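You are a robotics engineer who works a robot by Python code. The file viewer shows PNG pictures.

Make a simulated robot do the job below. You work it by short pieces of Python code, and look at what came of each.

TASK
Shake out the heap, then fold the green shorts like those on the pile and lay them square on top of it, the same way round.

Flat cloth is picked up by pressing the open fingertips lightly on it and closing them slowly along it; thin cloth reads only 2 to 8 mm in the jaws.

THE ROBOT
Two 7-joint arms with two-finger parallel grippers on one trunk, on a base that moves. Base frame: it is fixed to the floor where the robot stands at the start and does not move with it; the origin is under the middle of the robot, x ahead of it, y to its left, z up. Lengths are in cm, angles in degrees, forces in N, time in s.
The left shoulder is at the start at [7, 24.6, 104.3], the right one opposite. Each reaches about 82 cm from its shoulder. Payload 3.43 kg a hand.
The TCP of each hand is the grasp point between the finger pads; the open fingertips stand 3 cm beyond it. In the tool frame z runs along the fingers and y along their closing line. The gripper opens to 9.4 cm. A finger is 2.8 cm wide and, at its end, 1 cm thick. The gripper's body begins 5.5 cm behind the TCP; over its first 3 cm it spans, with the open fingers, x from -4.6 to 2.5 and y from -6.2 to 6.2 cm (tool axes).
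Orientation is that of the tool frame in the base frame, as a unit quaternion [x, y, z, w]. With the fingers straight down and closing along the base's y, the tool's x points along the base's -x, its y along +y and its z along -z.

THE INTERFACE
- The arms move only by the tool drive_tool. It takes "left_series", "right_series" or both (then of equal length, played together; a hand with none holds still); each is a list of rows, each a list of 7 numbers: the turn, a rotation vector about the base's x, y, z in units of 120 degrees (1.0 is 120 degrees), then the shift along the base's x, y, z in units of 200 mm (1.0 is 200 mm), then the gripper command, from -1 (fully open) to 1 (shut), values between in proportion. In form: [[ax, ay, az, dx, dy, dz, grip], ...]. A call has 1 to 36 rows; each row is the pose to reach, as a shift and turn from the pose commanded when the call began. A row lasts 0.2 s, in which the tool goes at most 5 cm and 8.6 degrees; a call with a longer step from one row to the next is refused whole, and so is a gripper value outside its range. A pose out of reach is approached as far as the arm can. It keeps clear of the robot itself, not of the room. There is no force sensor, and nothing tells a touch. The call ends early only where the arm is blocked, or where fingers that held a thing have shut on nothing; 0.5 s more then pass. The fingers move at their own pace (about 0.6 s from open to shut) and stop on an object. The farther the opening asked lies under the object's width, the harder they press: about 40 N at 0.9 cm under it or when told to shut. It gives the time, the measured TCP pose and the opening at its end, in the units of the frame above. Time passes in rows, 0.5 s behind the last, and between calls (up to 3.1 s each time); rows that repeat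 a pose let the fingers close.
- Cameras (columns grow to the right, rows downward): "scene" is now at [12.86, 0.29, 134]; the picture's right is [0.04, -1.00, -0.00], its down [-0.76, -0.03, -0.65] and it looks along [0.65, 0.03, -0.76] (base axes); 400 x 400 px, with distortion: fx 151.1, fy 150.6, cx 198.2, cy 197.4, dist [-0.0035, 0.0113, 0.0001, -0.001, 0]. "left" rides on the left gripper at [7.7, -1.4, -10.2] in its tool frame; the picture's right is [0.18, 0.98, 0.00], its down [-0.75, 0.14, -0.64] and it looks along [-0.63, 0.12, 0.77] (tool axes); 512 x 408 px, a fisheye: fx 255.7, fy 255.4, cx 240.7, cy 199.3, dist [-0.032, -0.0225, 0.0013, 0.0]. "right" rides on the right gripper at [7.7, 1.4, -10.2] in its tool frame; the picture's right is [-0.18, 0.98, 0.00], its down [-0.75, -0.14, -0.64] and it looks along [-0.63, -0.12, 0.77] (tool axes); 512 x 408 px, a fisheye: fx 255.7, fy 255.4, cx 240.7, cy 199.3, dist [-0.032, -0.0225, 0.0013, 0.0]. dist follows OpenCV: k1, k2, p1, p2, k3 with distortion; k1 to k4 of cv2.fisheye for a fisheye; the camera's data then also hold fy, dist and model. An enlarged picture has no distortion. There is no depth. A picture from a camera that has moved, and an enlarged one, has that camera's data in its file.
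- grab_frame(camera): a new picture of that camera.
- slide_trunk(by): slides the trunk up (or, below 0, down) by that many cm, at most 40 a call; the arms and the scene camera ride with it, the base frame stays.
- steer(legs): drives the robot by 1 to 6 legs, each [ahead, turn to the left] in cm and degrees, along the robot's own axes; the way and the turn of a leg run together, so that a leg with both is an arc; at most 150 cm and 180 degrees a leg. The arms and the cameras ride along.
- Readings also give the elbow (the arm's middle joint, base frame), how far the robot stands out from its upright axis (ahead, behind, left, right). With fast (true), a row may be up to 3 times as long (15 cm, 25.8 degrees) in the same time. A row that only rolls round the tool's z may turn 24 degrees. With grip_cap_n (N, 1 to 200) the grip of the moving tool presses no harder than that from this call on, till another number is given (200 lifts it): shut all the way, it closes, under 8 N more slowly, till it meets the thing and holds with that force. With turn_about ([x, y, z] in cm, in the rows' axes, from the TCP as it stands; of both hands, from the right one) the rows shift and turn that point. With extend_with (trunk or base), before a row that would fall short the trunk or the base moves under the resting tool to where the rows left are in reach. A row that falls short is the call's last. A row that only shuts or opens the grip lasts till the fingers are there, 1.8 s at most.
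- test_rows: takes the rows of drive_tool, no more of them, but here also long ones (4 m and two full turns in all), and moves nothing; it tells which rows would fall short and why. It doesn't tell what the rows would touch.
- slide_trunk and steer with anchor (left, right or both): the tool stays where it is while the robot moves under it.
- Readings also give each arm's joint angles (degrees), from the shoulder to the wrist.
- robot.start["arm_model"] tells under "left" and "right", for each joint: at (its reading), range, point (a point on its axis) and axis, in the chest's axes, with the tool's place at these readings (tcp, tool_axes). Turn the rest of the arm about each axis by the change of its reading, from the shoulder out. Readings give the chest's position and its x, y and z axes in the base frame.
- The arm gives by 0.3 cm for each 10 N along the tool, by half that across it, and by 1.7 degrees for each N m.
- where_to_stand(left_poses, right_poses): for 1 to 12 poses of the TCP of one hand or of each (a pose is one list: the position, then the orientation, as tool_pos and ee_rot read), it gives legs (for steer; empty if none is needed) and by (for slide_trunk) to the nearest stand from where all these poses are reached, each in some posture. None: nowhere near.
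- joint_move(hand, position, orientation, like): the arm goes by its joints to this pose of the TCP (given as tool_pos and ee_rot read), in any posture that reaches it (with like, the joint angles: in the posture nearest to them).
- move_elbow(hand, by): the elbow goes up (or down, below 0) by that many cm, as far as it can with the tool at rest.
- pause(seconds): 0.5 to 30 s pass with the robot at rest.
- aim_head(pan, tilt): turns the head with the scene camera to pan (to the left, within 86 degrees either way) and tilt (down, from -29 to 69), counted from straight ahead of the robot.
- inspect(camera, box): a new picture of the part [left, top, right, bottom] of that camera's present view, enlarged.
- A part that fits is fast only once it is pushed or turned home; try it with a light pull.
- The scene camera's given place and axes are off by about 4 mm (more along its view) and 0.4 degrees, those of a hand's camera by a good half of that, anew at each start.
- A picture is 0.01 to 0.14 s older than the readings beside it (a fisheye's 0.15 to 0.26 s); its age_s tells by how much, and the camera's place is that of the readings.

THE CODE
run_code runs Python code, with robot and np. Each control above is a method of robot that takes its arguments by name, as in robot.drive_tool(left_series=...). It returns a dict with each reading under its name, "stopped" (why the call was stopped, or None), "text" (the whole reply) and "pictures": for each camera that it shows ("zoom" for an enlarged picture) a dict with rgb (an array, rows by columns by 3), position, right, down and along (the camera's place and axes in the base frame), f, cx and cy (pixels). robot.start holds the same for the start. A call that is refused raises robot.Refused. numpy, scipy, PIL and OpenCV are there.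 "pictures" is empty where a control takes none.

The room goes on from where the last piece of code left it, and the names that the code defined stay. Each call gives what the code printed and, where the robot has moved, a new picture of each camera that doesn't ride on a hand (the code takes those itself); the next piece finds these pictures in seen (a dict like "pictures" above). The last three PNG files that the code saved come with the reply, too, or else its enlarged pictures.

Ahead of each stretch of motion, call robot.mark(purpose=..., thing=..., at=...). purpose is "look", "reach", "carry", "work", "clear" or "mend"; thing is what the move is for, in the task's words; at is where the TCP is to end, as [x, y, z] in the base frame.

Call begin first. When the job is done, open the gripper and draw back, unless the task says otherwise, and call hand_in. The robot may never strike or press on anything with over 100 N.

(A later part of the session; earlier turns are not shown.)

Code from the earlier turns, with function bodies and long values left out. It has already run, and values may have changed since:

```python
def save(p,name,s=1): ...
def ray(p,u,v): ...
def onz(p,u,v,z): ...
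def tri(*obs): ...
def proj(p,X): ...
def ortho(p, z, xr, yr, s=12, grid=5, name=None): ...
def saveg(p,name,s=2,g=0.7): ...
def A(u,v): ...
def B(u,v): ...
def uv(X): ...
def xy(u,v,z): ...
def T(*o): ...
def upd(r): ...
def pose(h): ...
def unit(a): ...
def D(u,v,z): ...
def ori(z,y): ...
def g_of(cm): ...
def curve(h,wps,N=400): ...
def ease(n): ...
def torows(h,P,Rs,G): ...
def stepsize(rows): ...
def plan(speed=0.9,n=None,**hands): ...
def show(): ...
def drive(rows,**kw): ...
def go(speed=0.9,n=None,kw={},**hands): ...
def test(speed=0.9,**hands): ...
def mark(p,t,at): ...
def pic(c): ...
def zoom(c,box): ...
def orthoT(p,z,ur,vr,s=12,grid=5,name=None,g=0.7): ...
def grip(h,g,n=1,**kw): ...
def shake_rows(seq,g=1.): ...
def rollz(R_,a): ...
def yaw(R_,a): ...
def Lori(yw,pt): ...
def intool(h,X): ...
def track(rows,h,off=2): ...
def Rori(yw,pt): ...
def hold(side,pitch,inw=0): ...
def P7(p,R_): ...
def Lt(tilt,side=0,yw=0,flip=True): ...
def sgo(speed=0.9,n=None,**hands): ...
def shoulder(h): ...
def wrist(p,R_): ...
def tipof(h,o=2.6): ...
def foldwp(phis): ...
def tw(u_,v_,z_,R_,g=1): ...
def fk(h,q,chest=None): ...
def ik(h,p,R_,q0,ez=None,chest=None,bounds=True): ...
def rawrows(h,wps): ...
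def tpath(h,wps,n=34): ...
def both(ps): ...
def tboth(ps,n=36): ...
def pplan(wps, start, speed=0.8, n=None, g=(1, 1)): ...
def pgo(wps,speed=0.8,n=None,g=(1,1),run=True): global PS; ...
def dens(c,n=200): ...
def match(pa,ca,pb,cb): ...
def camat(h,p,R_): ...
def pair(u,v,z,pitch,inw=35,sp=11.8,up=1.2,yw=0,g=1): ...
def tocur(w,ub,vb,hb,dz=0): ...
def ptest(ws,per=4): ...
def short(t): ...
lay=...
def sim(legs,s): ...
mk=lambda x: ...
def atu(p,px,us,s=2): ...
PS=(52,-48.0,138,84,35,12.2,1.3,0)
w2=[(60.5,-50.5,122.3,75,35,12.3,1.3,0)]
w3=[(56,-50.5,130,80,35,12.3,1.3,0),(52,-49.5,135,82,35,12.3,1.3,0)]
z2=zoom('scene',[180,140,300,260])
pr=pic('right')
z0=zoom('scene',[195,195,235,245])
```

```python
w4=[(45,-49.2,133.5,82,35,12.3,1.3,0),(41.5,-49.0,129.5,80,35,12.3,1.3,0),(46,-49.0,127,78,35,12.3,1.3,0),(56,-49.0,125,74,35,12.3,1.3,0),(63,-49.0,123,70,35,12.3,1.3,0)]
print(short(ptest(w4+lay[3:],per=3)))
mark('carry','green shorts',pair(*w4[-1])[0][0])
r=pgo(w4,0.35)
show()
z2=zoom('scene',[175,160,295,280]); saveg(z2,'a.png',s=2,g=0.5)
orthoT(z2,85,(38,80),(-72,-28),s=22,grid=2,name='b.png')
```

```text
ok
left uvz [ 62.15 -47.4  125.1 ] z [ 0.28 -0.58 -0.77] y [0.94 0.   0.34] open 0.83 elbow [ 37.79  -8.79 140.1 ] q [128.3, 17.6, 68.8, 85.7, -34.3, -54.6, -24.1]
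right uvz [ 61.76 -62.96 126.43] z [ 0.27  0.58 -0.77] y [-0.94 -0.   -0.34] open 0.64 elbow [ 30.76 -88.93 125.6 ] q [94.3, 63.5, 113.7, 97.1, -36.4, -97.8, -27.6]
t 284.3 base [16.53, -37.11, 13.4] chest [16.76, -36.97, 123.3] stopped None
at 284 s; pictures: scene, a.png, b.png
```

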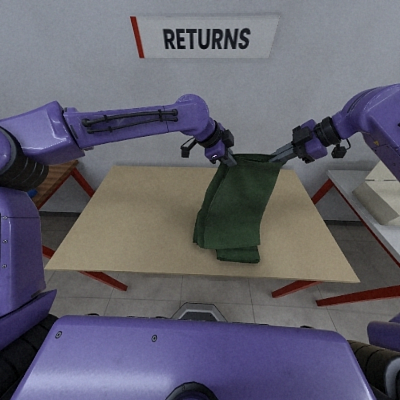

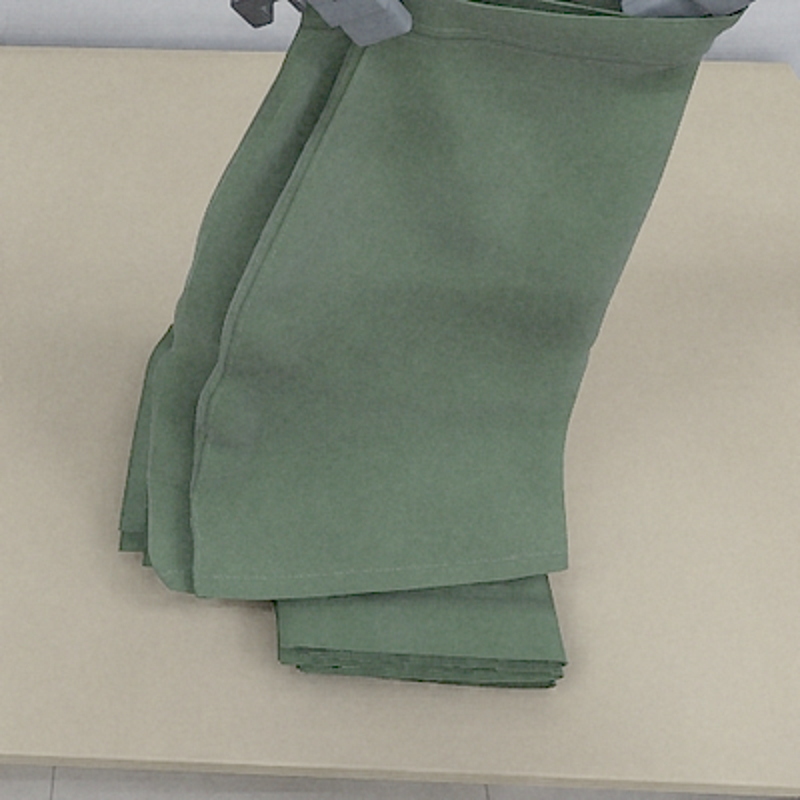

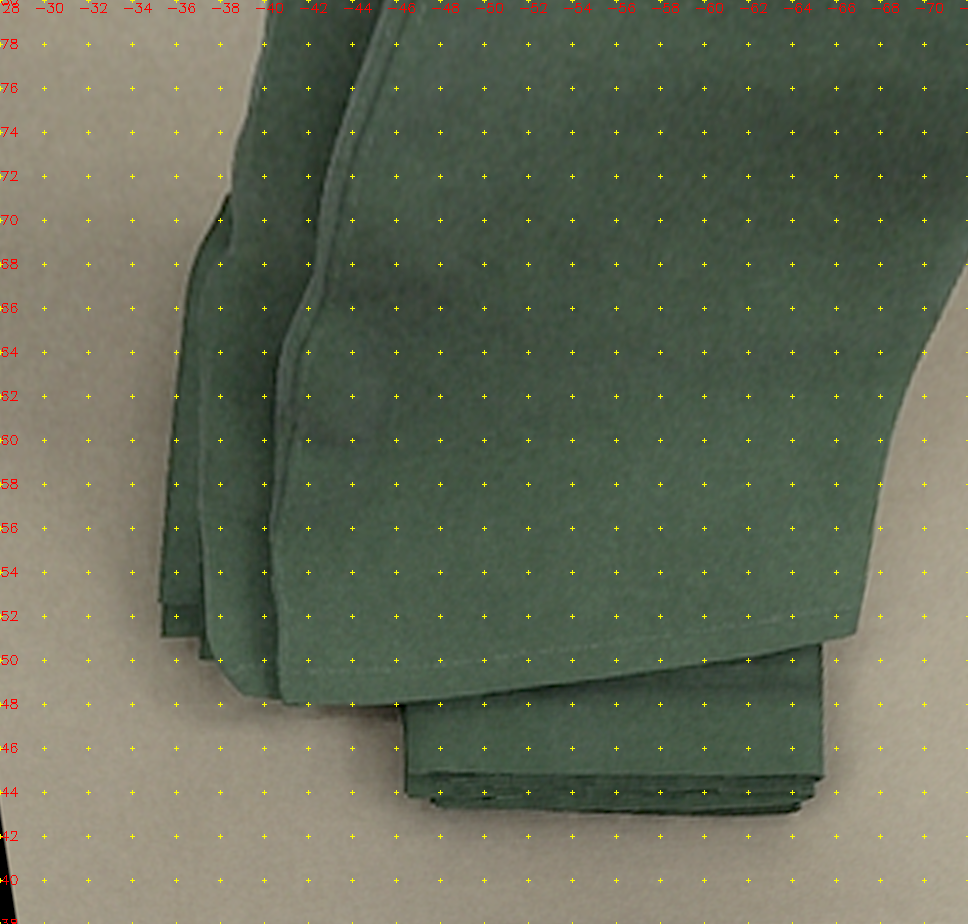

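```python
w5=[(64.5,-46.2,123.3,69,35,12.3,0.5,0),(66.5,-45.6,123.3,68,35,12.3,0.3,0)]
mark('carry','green shorts',pair(*w5[-1])[0][0])
r=pgo(w5,0.25)
show()
z2=zoom('scene',[180,175,285,280]); saveg(z2,'a.png',s=2,g=0.5)
orthoT(z2,85,(38,80),(-72,-28),s=22,grid=2,name='b.png')
```

```text
left uvz [ 65.69 -44.01 125.45] z [ 0.3  -0.57 -0.77] y [0.93 0.   0.37] open 0.83 elbow [ 38.42  -7.39 138.8 ] q [125.1, 20.4, 69.9, 81.4, -35.1, -58.0, -29.1]
right uvz [ 65.51 -59.47 125.71] z [ 0.3   0.57 -0.76] y [-0.93 -0.   -0.37] open 0.64 elbow [ 34.11 -86.4  125.5 ] q [92.6, 55.3, 113.8, 91.7, -43.6, -93.8, -29.2]
t 286.3 base [16.53, -37.11, 13.4] chest [16.75, -36.98, 123.41] stopped None
at 286 s; pictures: scene, a.png, b.png
```

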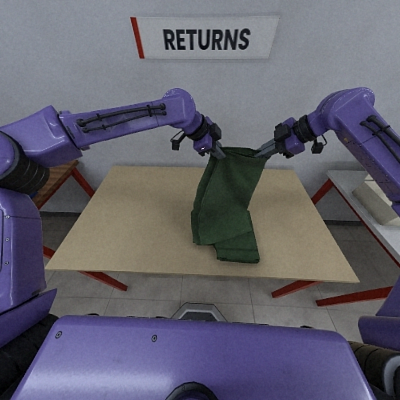

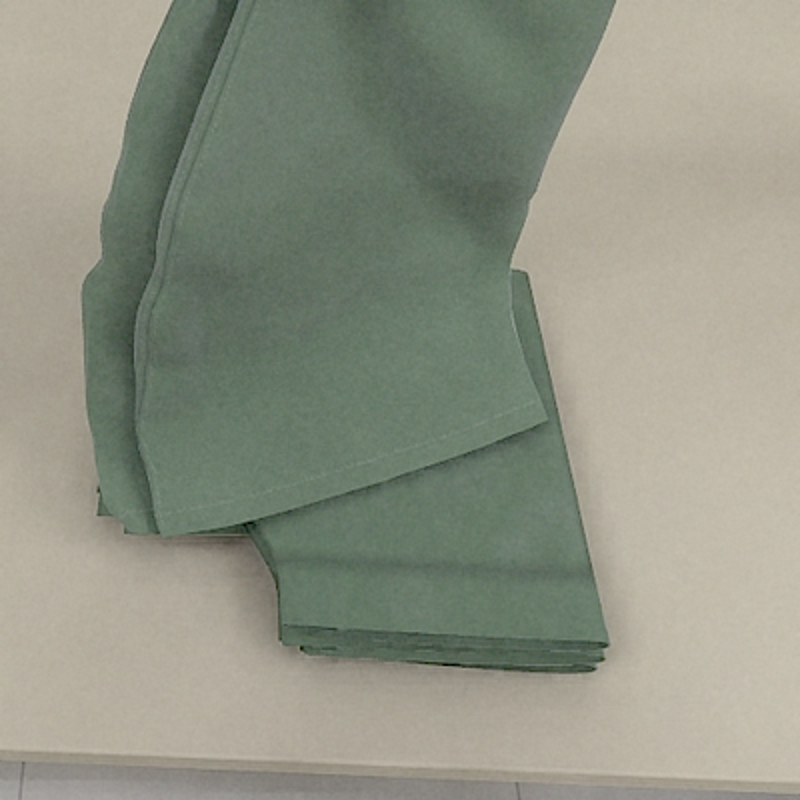

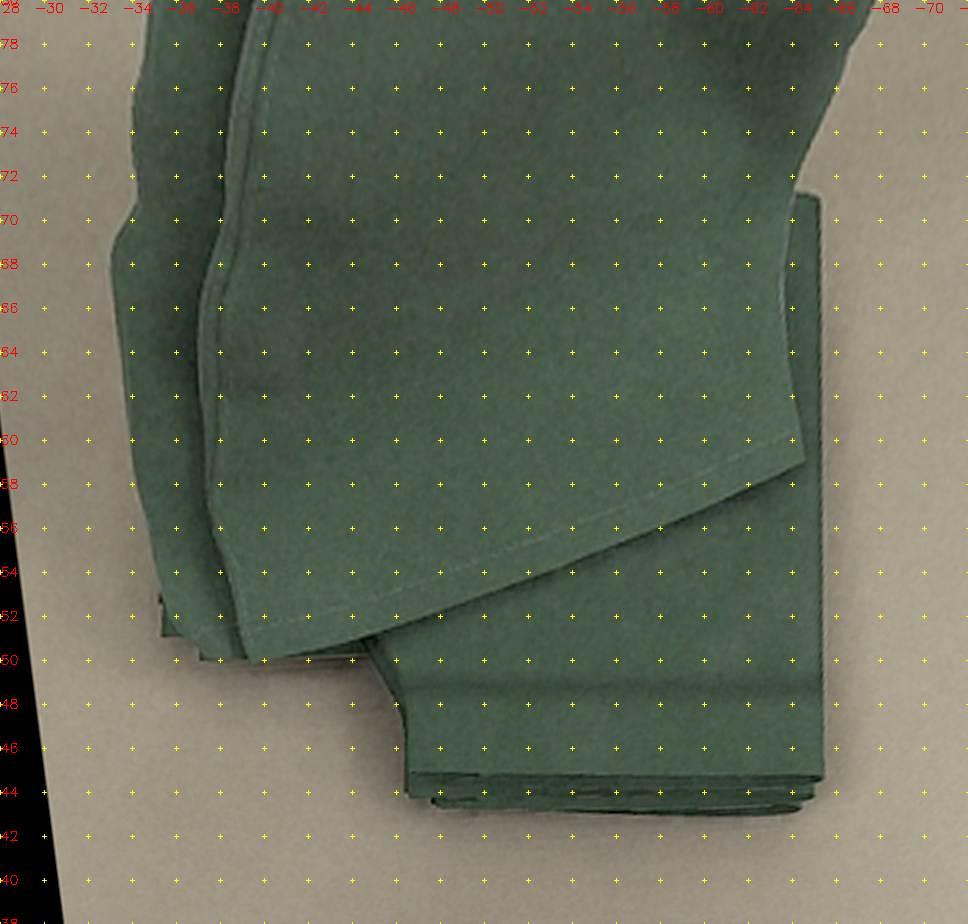

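```python
w6=[(65.8,-50.0,123.3,68,35,12.3,0.6,0)]
mark('carry','green shorts',pair(*w6[-1])[0][0])
r=pgo(w6,0.25)
show()
z2=zoom('scene',[180,175,285,280]); saveg(z2,'a.png',s=2,g=0.5)
orthoT(z2,85,(38,80),(-72,-28),s=22,grid=2,name='b.png')
```

```text
left uvz [ 64.93 -48.35 125.44] z [ 0.31 -0.57 -0.76] y [0.93 0.   0.38] open 0.83 elbow [ 38.82 -10.56 139.4 ] q [125.7, 13.9, 69.6, 78.6, -35.6, -55.2, -26.7]
right uvz [ 64.72 -63.89 125.95] z [ 0.31  0.57 -0.76] y [-0.93  0.01 -0.38] open 0.64 elbow [ 31.86 -88.15 125.5 ] q [93.0, 61.0, 113.8, 91.7, -39.5, -95.9, -32.7]
t 288.3 base [16.53, -37.11, 13.4] chest [16.75, -36.97, 123.41] stopped None
at 288 s; pictures: scene, a.png, b.png
```

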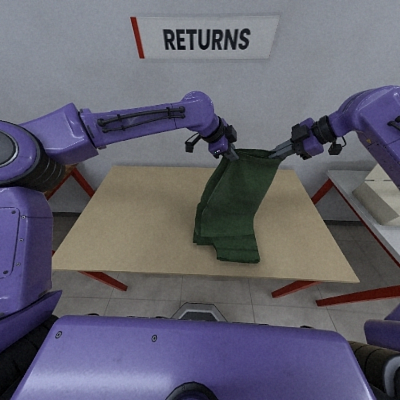

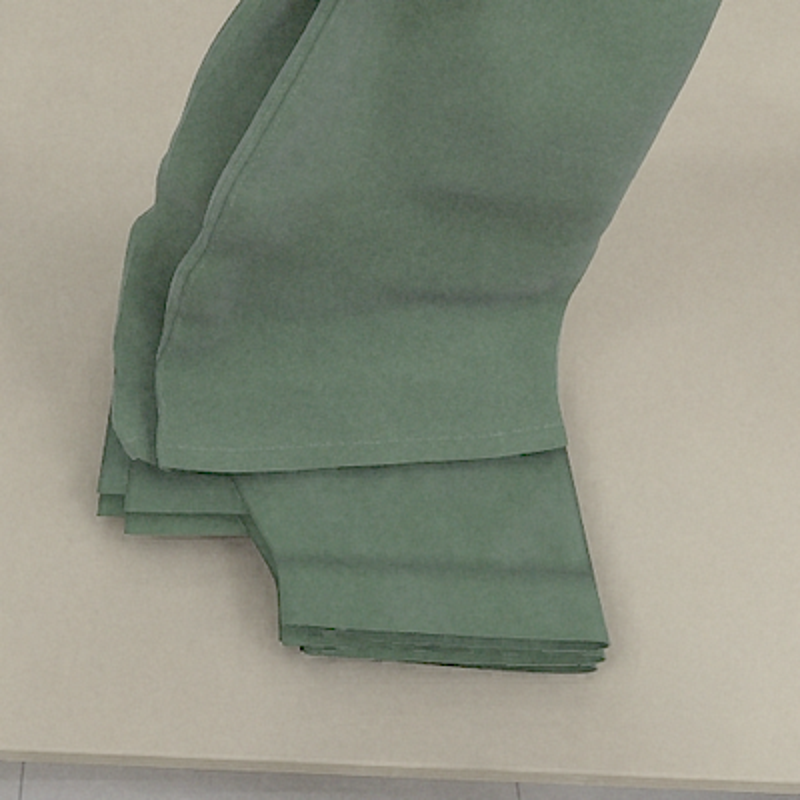

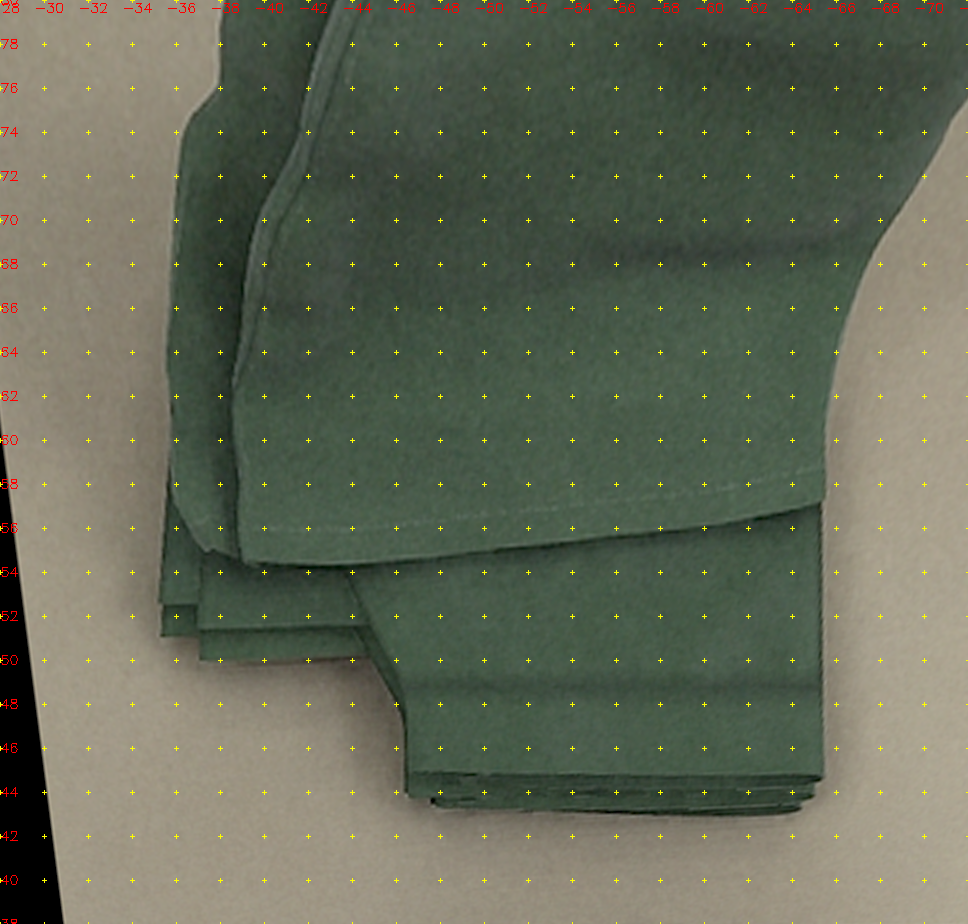

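```python
w7=[(61.0,-52.0,124.8,70,35,12.3,0.9,0)]
mark('carry','green shorts',pair(*w7[-1])[0][0])
r=pgo(w7,0.25)
show()
z2=zoom('scene',[180,175,285,280]); saveg(z2,'a.png',s=2,g=0.5)
orthoT(z2,85,(38,80),(-72,-28),s=22,grid=2,name='b.png')
pr=pic('right');saveg(pr,'r.png',s=2)
```

```text
left uvz [ 60.26 -50.45 127.  ] z [ 0.29 -0.57 -0.77] y [0.94 0.   0.35] open 0.83 elbow [ 37.33 -10.84 141.4 ] q [130.6, 13.6, 70.5, 84.8, -34.8, -55.0, -19.4]
right uvz [ 59.88 -65.95 127.79] z [ 0.28  0.58 -0.77] y [-0.94 -0.   -0.35] open 0.64 elbow [ 28.63 -90.18 125.6 ] q [93.7, 68.3, 116.7, 98.7, -32.6, -101.5, -27.8]
t 290.4 base [16.53, -37.11, 13.4] chest [16.75, -36.98, 123.42] stopped None
at 291 s; pictures: scene, a.png, b.png, r.png
```

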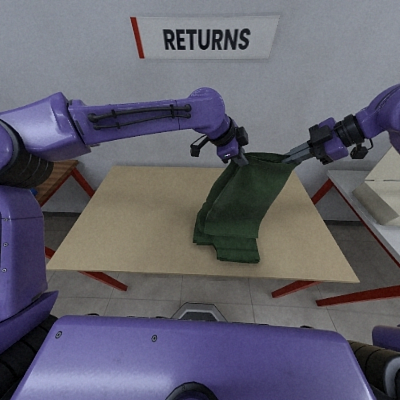

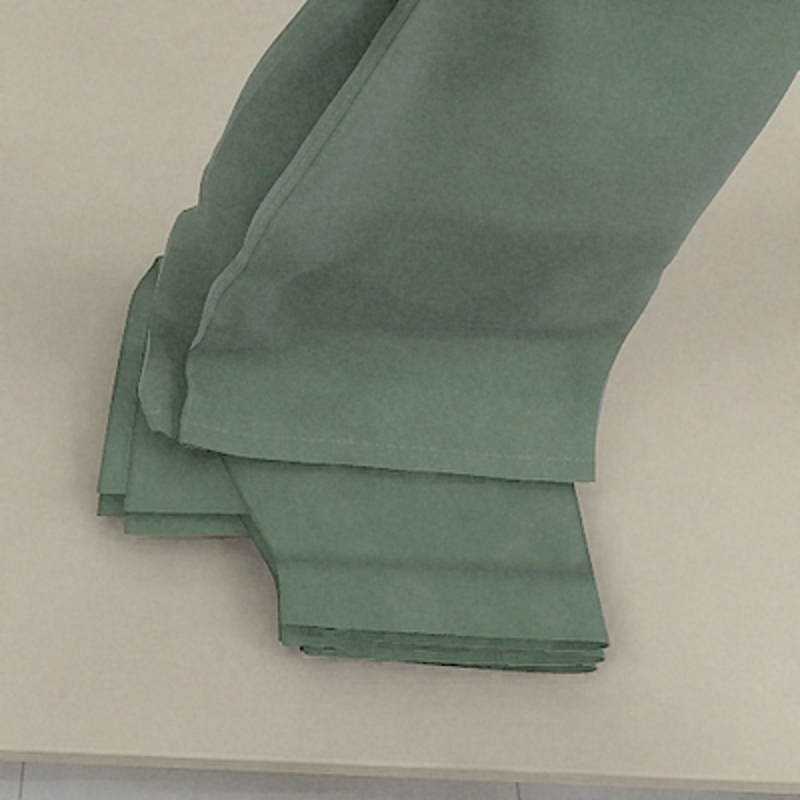

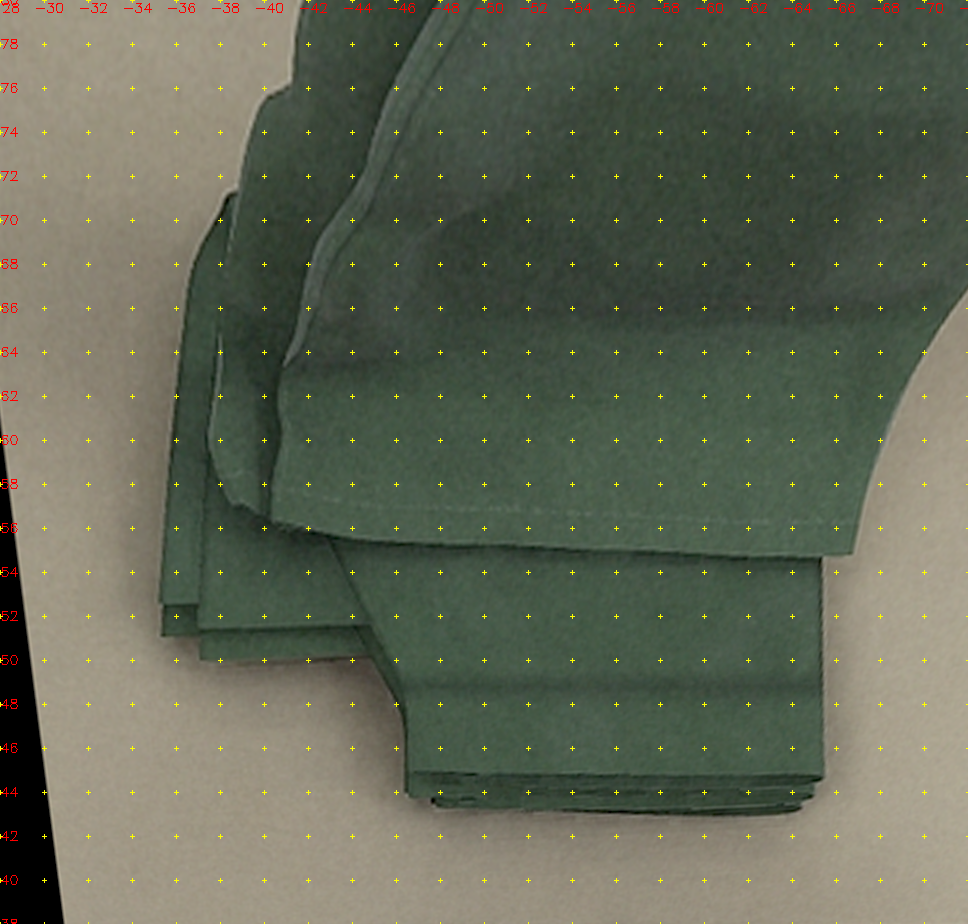

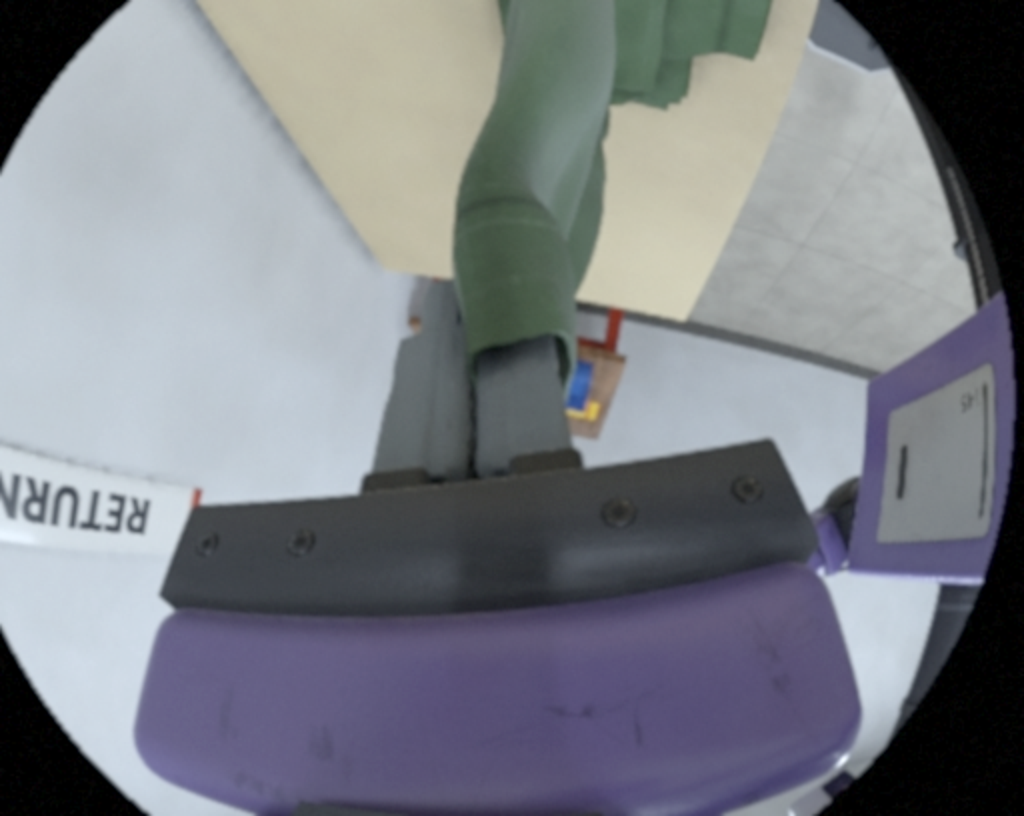

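```python
w8=[(54.5,-50.0,124.6,72,35,12.3,0.9,0)]
mark('carry','green shorts',pair(*w8[-1])[0][0])
r=pgo(w8,0.25)
show()
z2=zoom('scene',[180,175,285,280]); saveg(z2,'a.png',s=2,g=0.5)
orthoT(z2,85,(38,80),(-72,-28),s=22,grid=2,name='b.png')
pr=pic('right');saveg(pr,'r.png',s=2)
```

```text
left uvz [ 53.79 -48.42 126.77] z [ 0.25 -0.58 -0.78] y [0.95 0.   0.31] open 0.83 elbow [ 34.46  -7.21 143.5 ] q [137.9, 20.8, 69.1, 100.6, -34.5, -51.4, -13.4]
right uvz [ 53.58 -63.92 127.64] z [ 0.25  0.57 -0.78] y [-0.95 -0.   -0.31] open 0.64 elbow [ 25.12 -91.64 125.79] q [96.5, 75.6, 115.8, 112.2, -28.8, -100.2, -20.5]
t 293.2 base [16.53, -37.11, 13.4] chest [16.77, -37.0, 123.42] stopped None
at 295 s; pictures: scene, a.png, b.png, r.png
```

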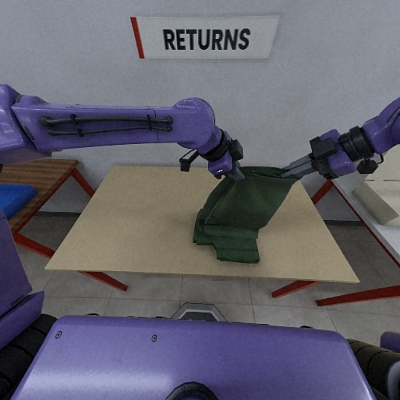

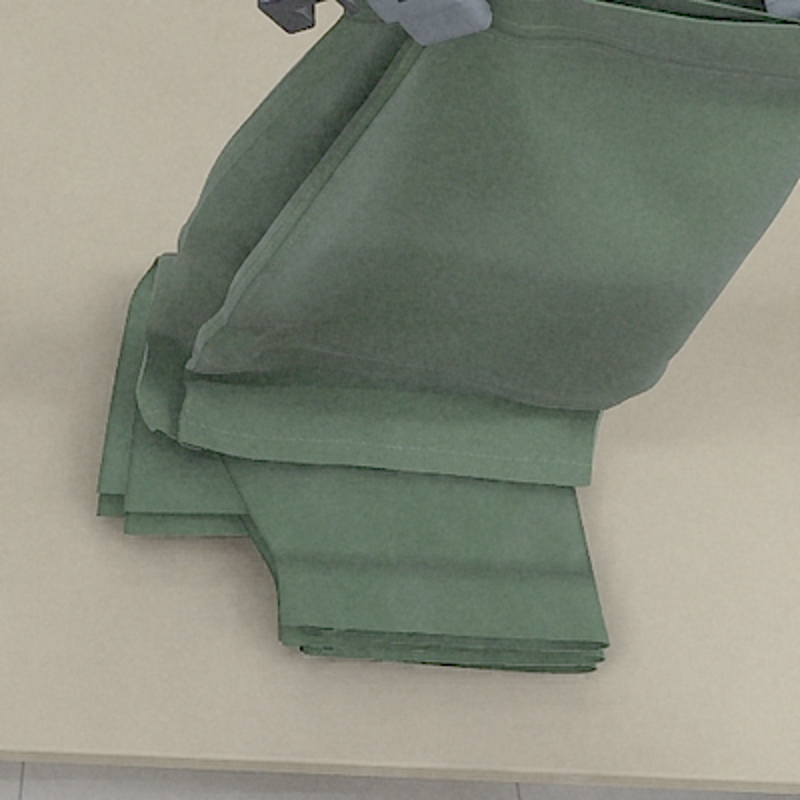

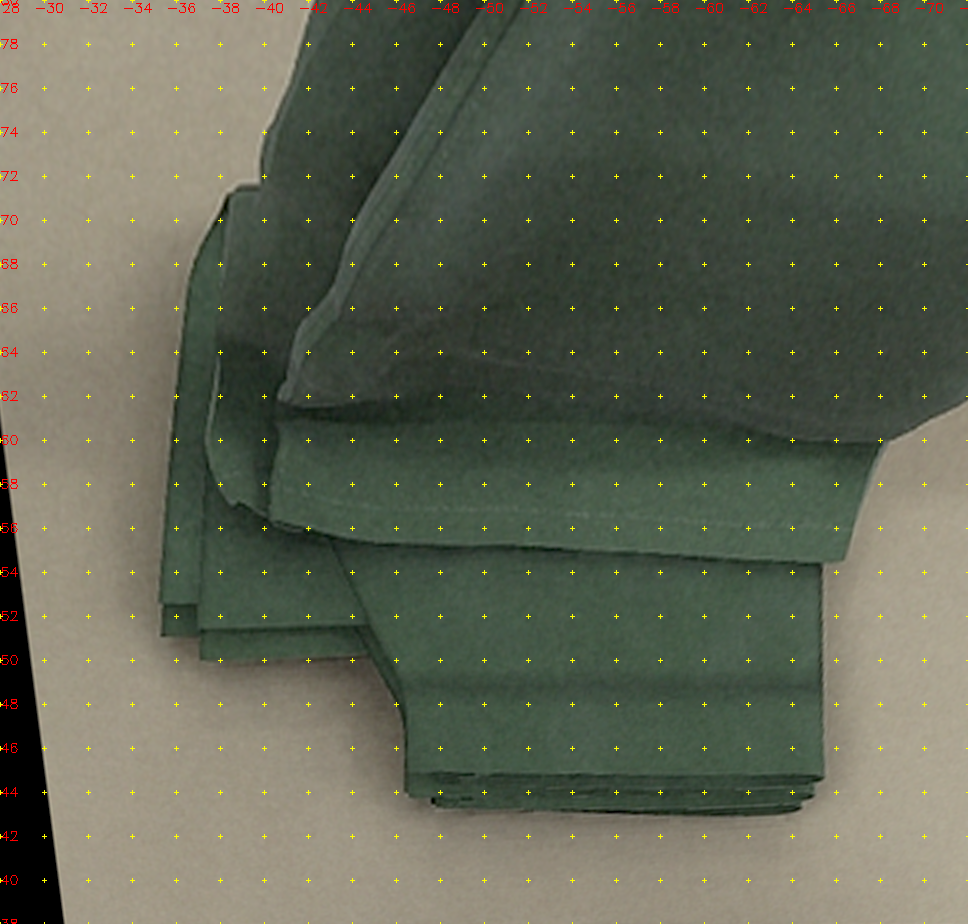

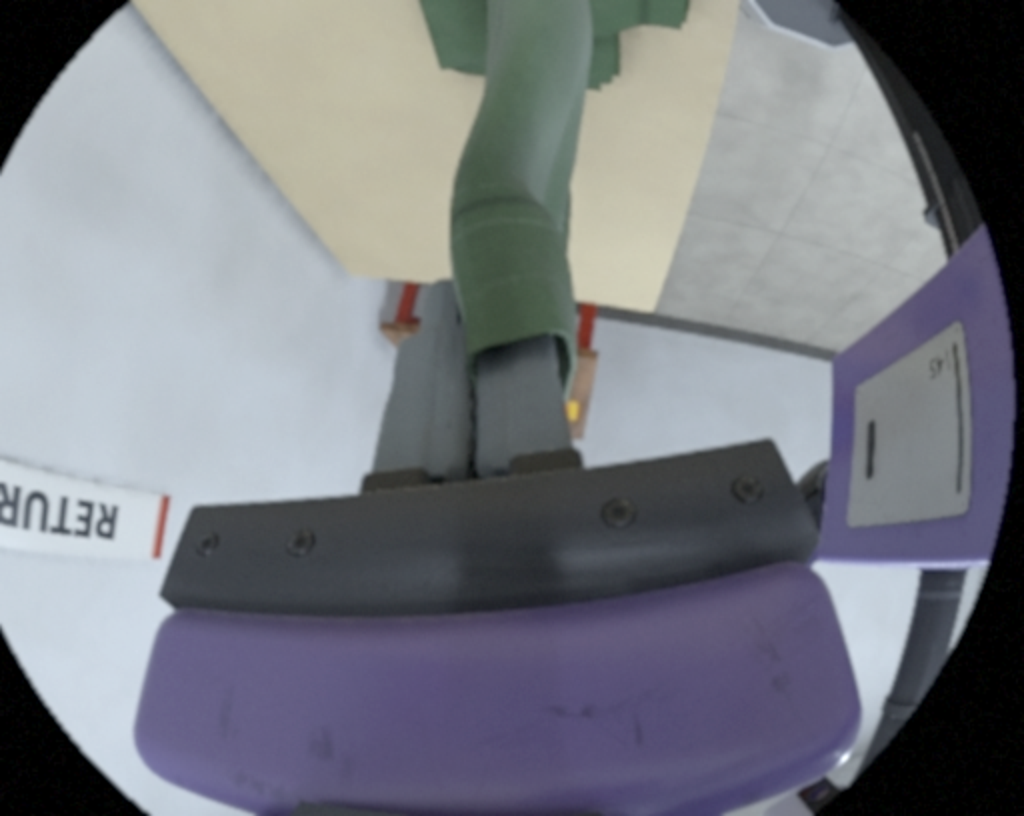

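```python
w9=[(53.5,-49.5,131.5,78,35,12.3,0.8,0),(46,-48.6,132.5,80,35,12.3,0.7,0),(42,-48.4,129.5,80,35,12.3,0.7,0),(46.5,-48.4,127,78,35,12.3,0.7,0),(56,-48.6,125,74,35,12.3,0.7,0),(62.8,-49.4,123.2,70,35,12.3,0.7,0)]
print(short(ptest(w9+lay[3:],per=3)))
mark('mend','green shorts',pair(*w9[-1])[0][0])
rows=pplan(w9,PS,0.38);print(len(rows['left_series']))
r=pgo(w9,0.38) if len(rows['left_series'])<=36 else None
show()
z2=zoom('scene',[180,175,285,280]); saveg(z2,'a.png',s=2,g=0.5)
orthoT(z2,85,(38,80),(-72,-28),s=22,grid=2,name='b.png')
```

```text
ok
29
left uvz [ 61.99 -47.77 125.34] z [ 0.28 -0.57 -0.77] y [ 0.94 -0.    0.34] open 0.83 elbow [ 37.94  -9.03 140.1 ] q [128.0, 17.2, 69.8, 85.5, -35.3, -55.4, -22.9]
right uvz [ 61.75 -63.28 126.03] z [ 0.28  0.57 -0.77] y [-0.94  0.   -0.34] open 0.64 elbow [ 30.19 -89.2  125.9 ] q [95.7, 64.6, 111.2, 97.8, -36.6, -96.0, -29.1]
t 301.2 base [16.53, -37.11, 13.4] chest [16.78, -37.0, 123.35] stopped None
at 301 s; pictures: scene, a.png, b.png
```

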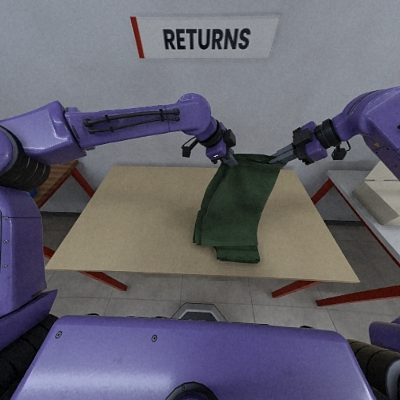

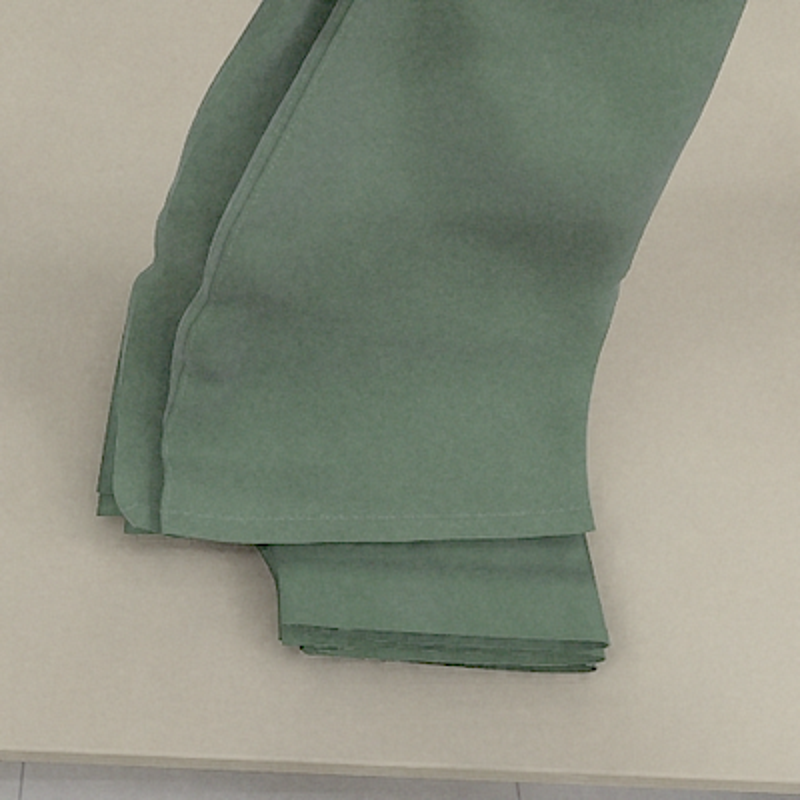

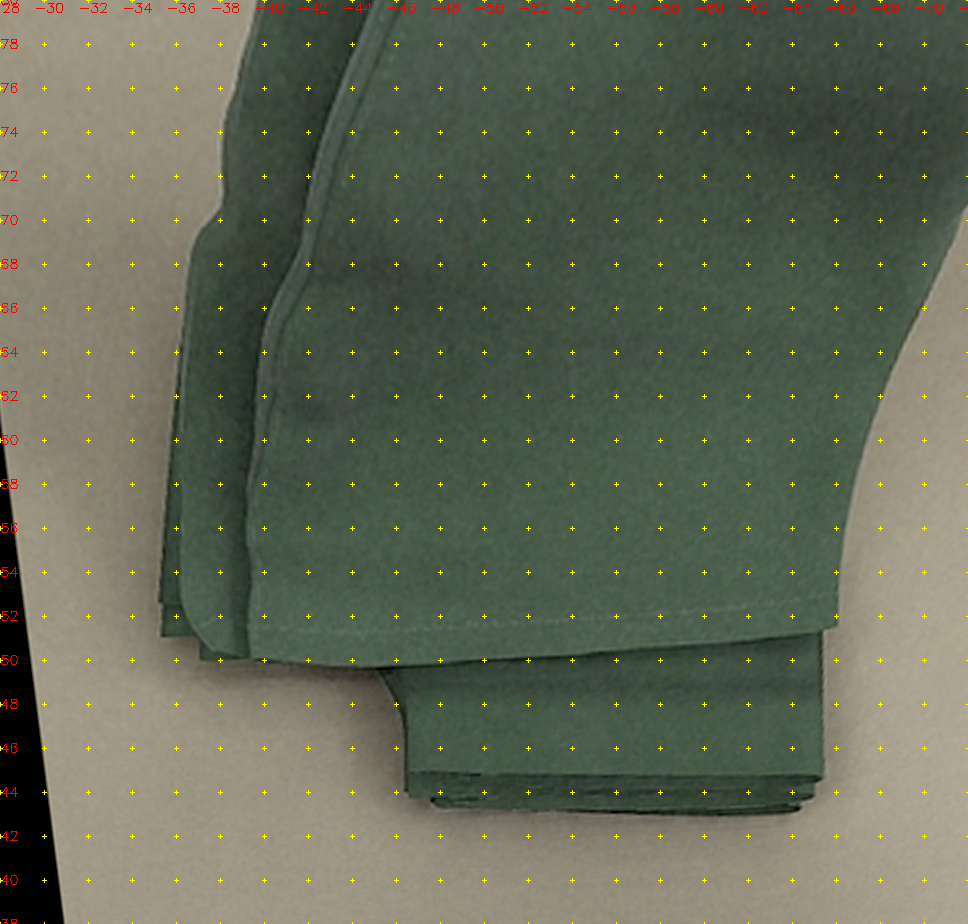

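```python
w10=[(64.2,-49.9,123.0,69,35,12.3,0.7,0),(68.2,-50.0,117.5,67,35,12.3,0.8,0),(72.5,-49.9,111.5,62,35,12.3,0.9,0)]
back=[(65,-49.8,108.3,52,35,12.3,1.0,0),(57,-49.8,103.5,40,35,12.3,1.2,0),(51.7,-49.8,96.5,30,35,12.3,1.3,0),(49.3,-49.8,90,22,35,12.3,1.3,0),(48.7,-49.8,87.2,20,35,12.3,1.3,0),(43,-49.8,87.5,20,35,12.3,1.3,0)]
print(ptest(w10+back,per=4)[:500])
mark('work','green shorts',pair(*w10[-1])[0][0])
r=pgo(w10,0.3)
show()
z2=zoom('scene',[180,175,285,280]); saveg(z2,'a.png',s=2,g=0.5)
orthoT(z2,85,(38,80),(-72,-28),s=22,grid=2,name='b.png')
pl=pic('left');saveg(pl,'l.png',s=2)
```

```text
every row is in reach
left uvz [ 71.4  -48.23 113.56] z [ 0.38 -0.57 -0.72] y [ 0.88 -0.01  0.47] open 0.83 elbow [ 42.17 -12.55 133.1 ] q [112.2, 9.8, 63.9, 71.5, -47.2, -39.8, -38.6]
right uvz [ 71.04 -63.81 114.38] z [ 0.38  0.58 -0.72] y [-0.88 -0.   -0.47] open 0.64 elbow [ 33.32 -87.15 121.6 ] q [81.2, 57.7, 109.6, 85.8, -52.2, -75.2, -54.0]
t 306.3 base [16.53, -37.11, 13.4] chest [16.75, -36.98, 123.31] stopped None
at 307 s; pictures: scene, a.png, b.png, l.png
```

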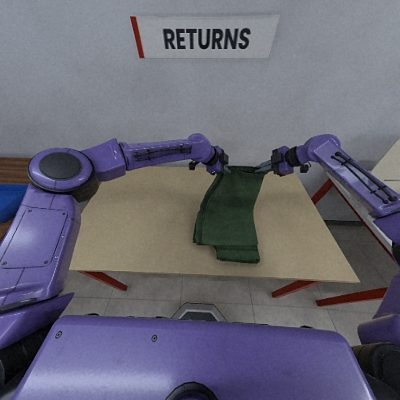

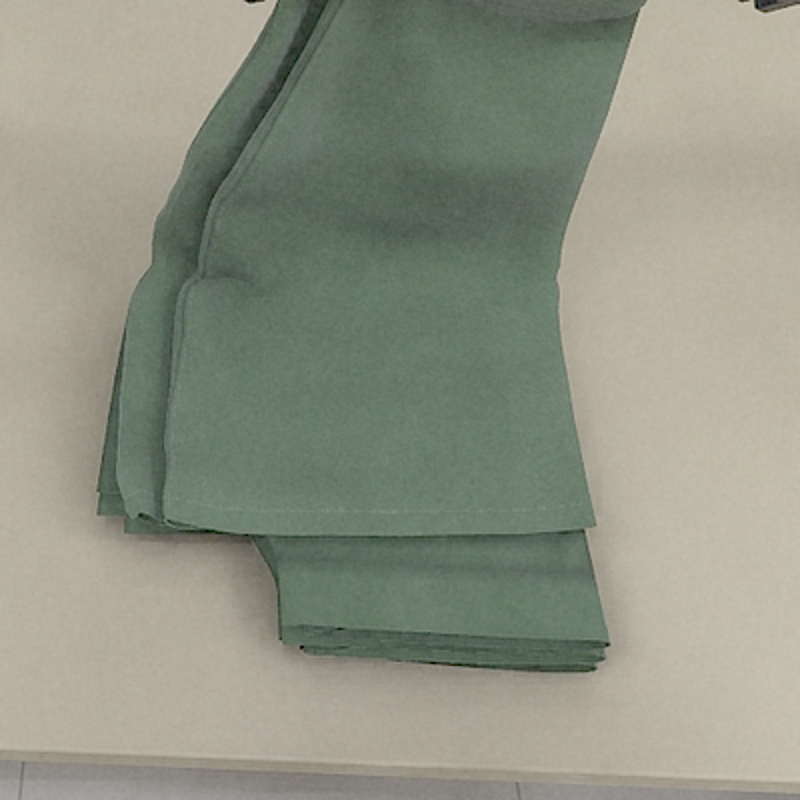

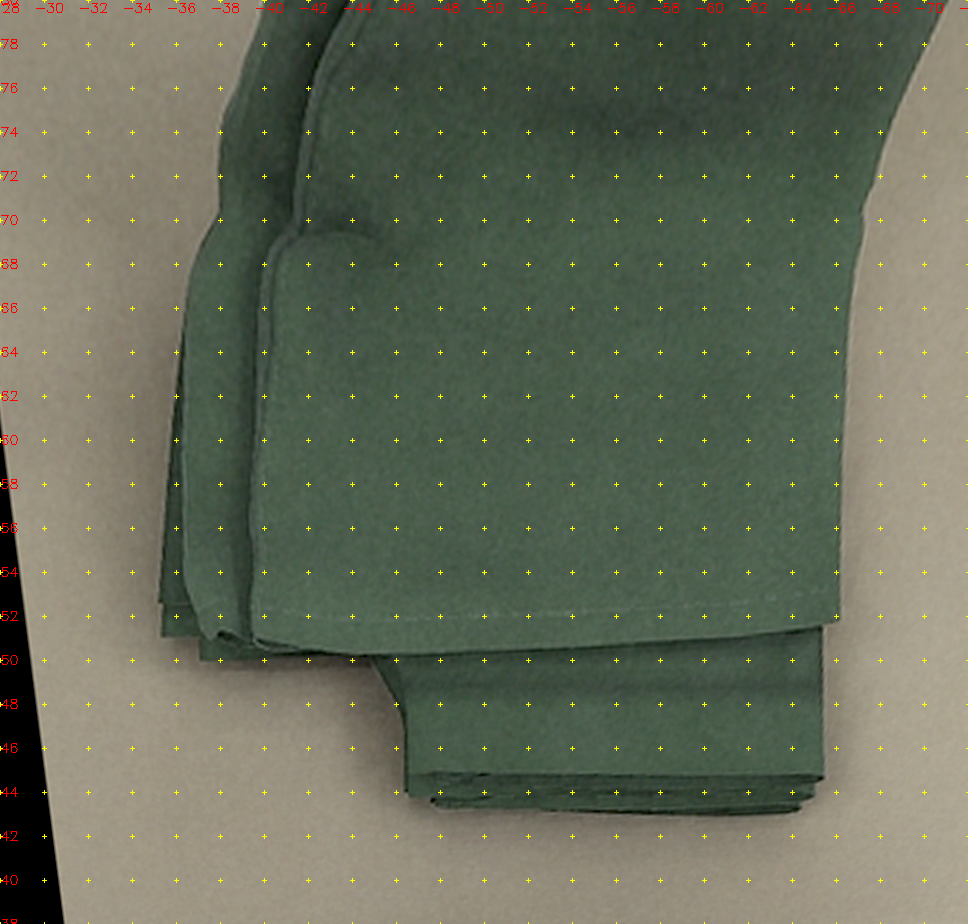

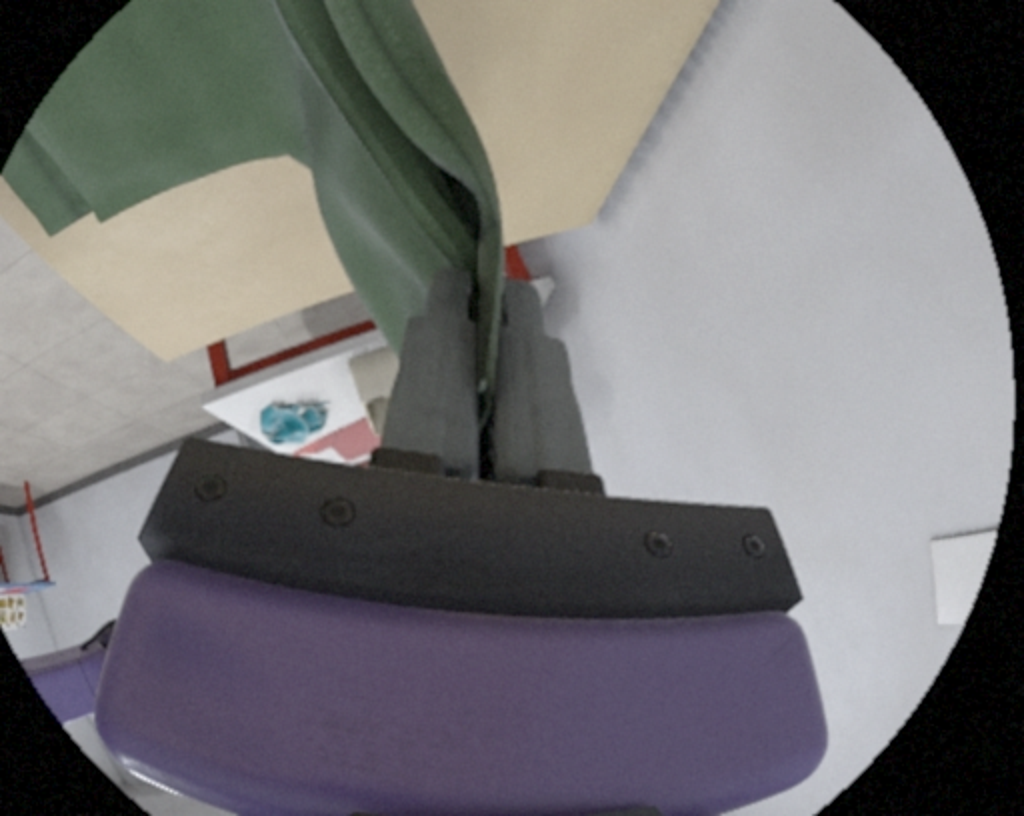

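```python
w11=[(66,-49.8,108,52,35,12.3,1.0,0),(58,-49.8,103,40,35,12.3,1.2,0),(52.5,-49.8,96,30,35,12.3,1.3,0),(49.8,-49.8,90,22,35,12.3,1.3,0)]
mark('work','green shorts',pair(*w11[-1])[0][0])
r=pgo(w11,0.35)
show()
z2=zoom('scene',[180,185,285,290]); saveg(z2,'a.png',s=2,g=0.5)
pl=pic('left');saveg(pl,'l.png',s=2);pr=pic('right');saveg(pr,'r.png',s=2)
```

```text
left uvz [ 47.69 -48.24  90.96] z [ 0.76 -0.58 -0.3 ] y [0.37 0.   0.93] open 0.83 elbow [ 43.1  -21.99 124.9 ] q [98.0, -11.0, 33.5, 113.6, -36.3, 93.5, -140.3]
right uvz [ 46.4  -63.67  91.35] z [ 0.76  0.57 -0.3 ] y [-0.37  0.   -0.93] open 0.64 elbow [  6.08 -89.68 112.4 ] q [127.7, 119.8, 4.6, 128.6, -165.0, 6.9, -56.4]
t 312.6 base [16.53, -37.11, 13.4] chest [16.73, -37.01, 123.4] stopped None
at 313 s; pictures: scene, a.png, l.png, r.png
```

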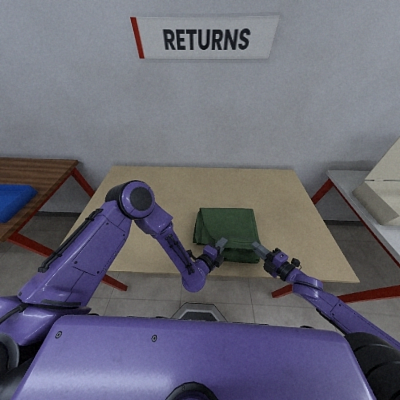

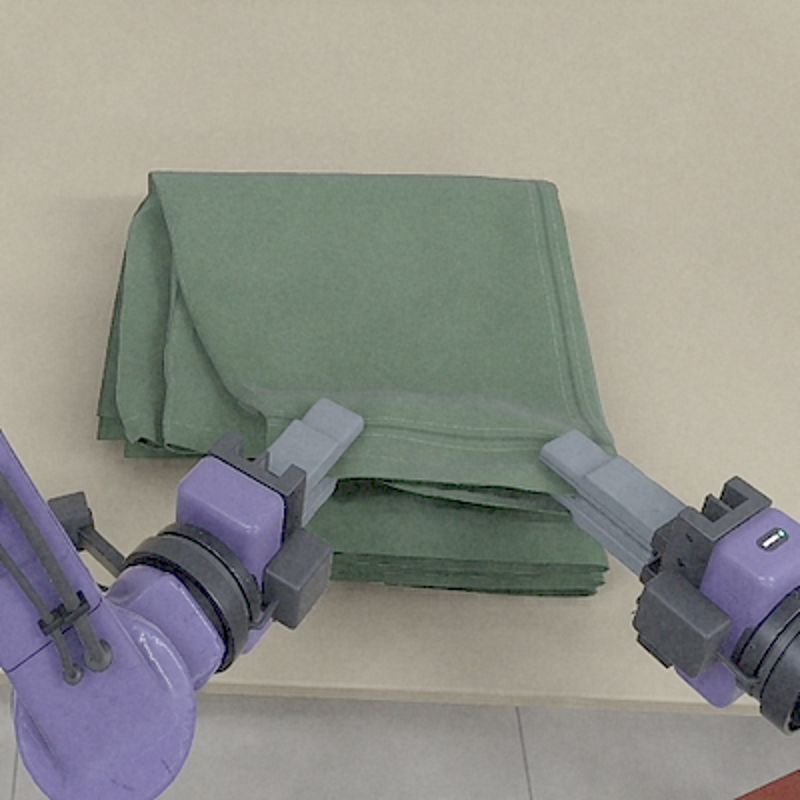

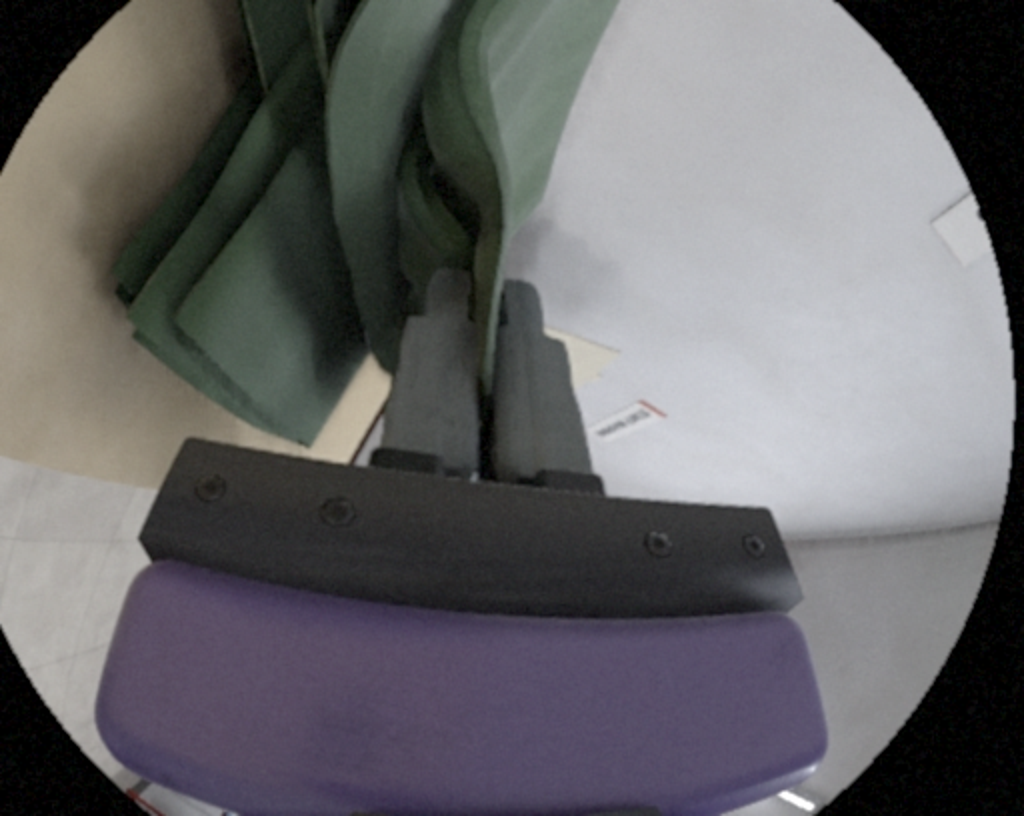

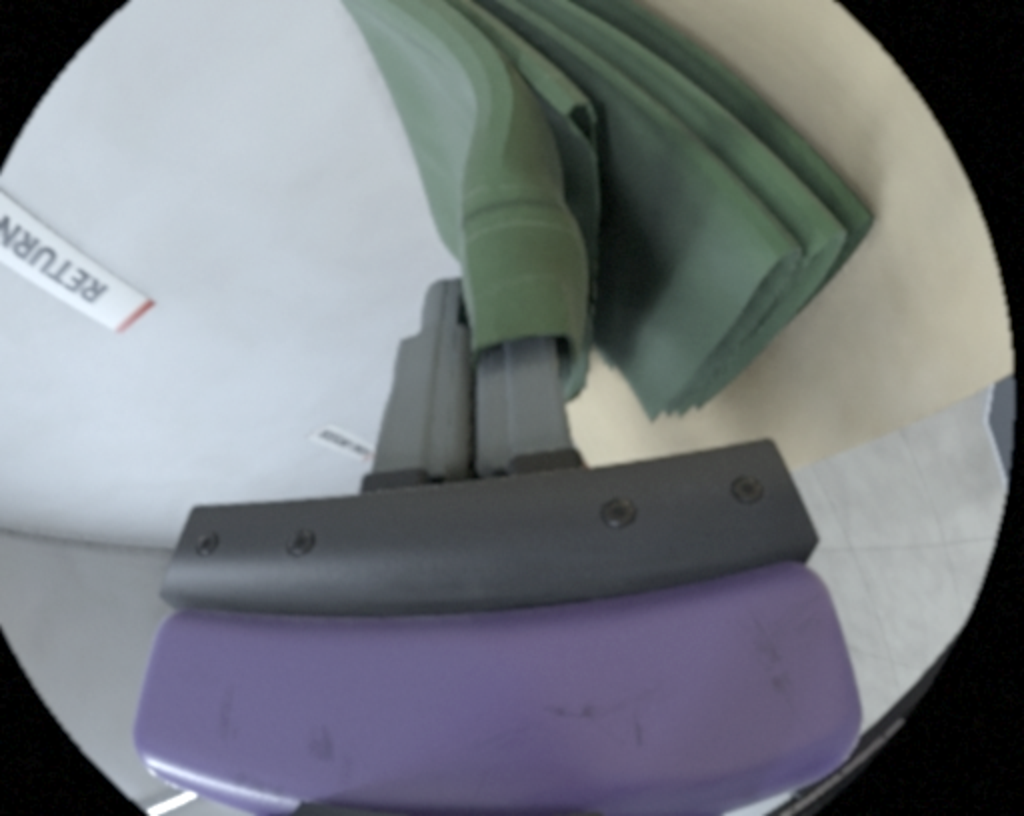

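```python
print('pile R',T((pr,785/2,250/2),(pl,312/2,445/2)))
print('pile L',T((pr,652/2,418/2),(pl,178/2,322/2)))
orthoT(z2,90,(38,80),(-72,-28),s=22,grid=2,name='a.png')
orthoT(z2,88,(38,80),(-72,-28),s=22,grid=2,name='b.png')
print(uv(tipof('left',2.8)),uv(tipof('right',2.8)))
for px in [(520,338),(478,350),(570,338)]:
    o,d=ray(pr,px[0]/2,px[1]/2);print(px,[uv(o+((vv-uv(o)[1])/(uv(o+d)-uv(o))[1])*d).round(1).tolist() for vv in (-67,-66,-65)])
o,d=ray(pl,490/2,398/2);print([uv(o+((vv-uv(o)[1])/(uv(o+d)-uv(o))[1])*d).round(1).tolist() for vv in (-45,-46,-47)])
```

```text
pile R (array([ 58.37, -54.78,  83.9 ]), array([ 44.79, -66.35,  83.9 ]), [0.25, 0.25])
pile L (array([ 54.18, -36.02,  83.72]), array([ 44.86, -47.13,  83.72]), [0.05, 0.05])
[ 49.82 -49.85  90.12] [ 48.54 -62.08  90.5 ]
(520, 338) [[45.4, -67.0, 90.4], [45.8, -66.0, 90.3], [46.2, -65.0, 90.2]]
(478, 350) [[45.6, -67.0, 91.2], [46.0, -66.0, 91.2], [46.4, -65.0, 91.1]]
(570, 338) [[45.0, -67.0, 89.6], [45.3, -66.0, 89.4], [45.6, -65.0, 89.2]]
[[46.3, -45.0, 91.3], [46.6, -46.0, 91.4], [47.0, -47.0, 91.4]]
at 313 s; pictures: a.png, b.png
```

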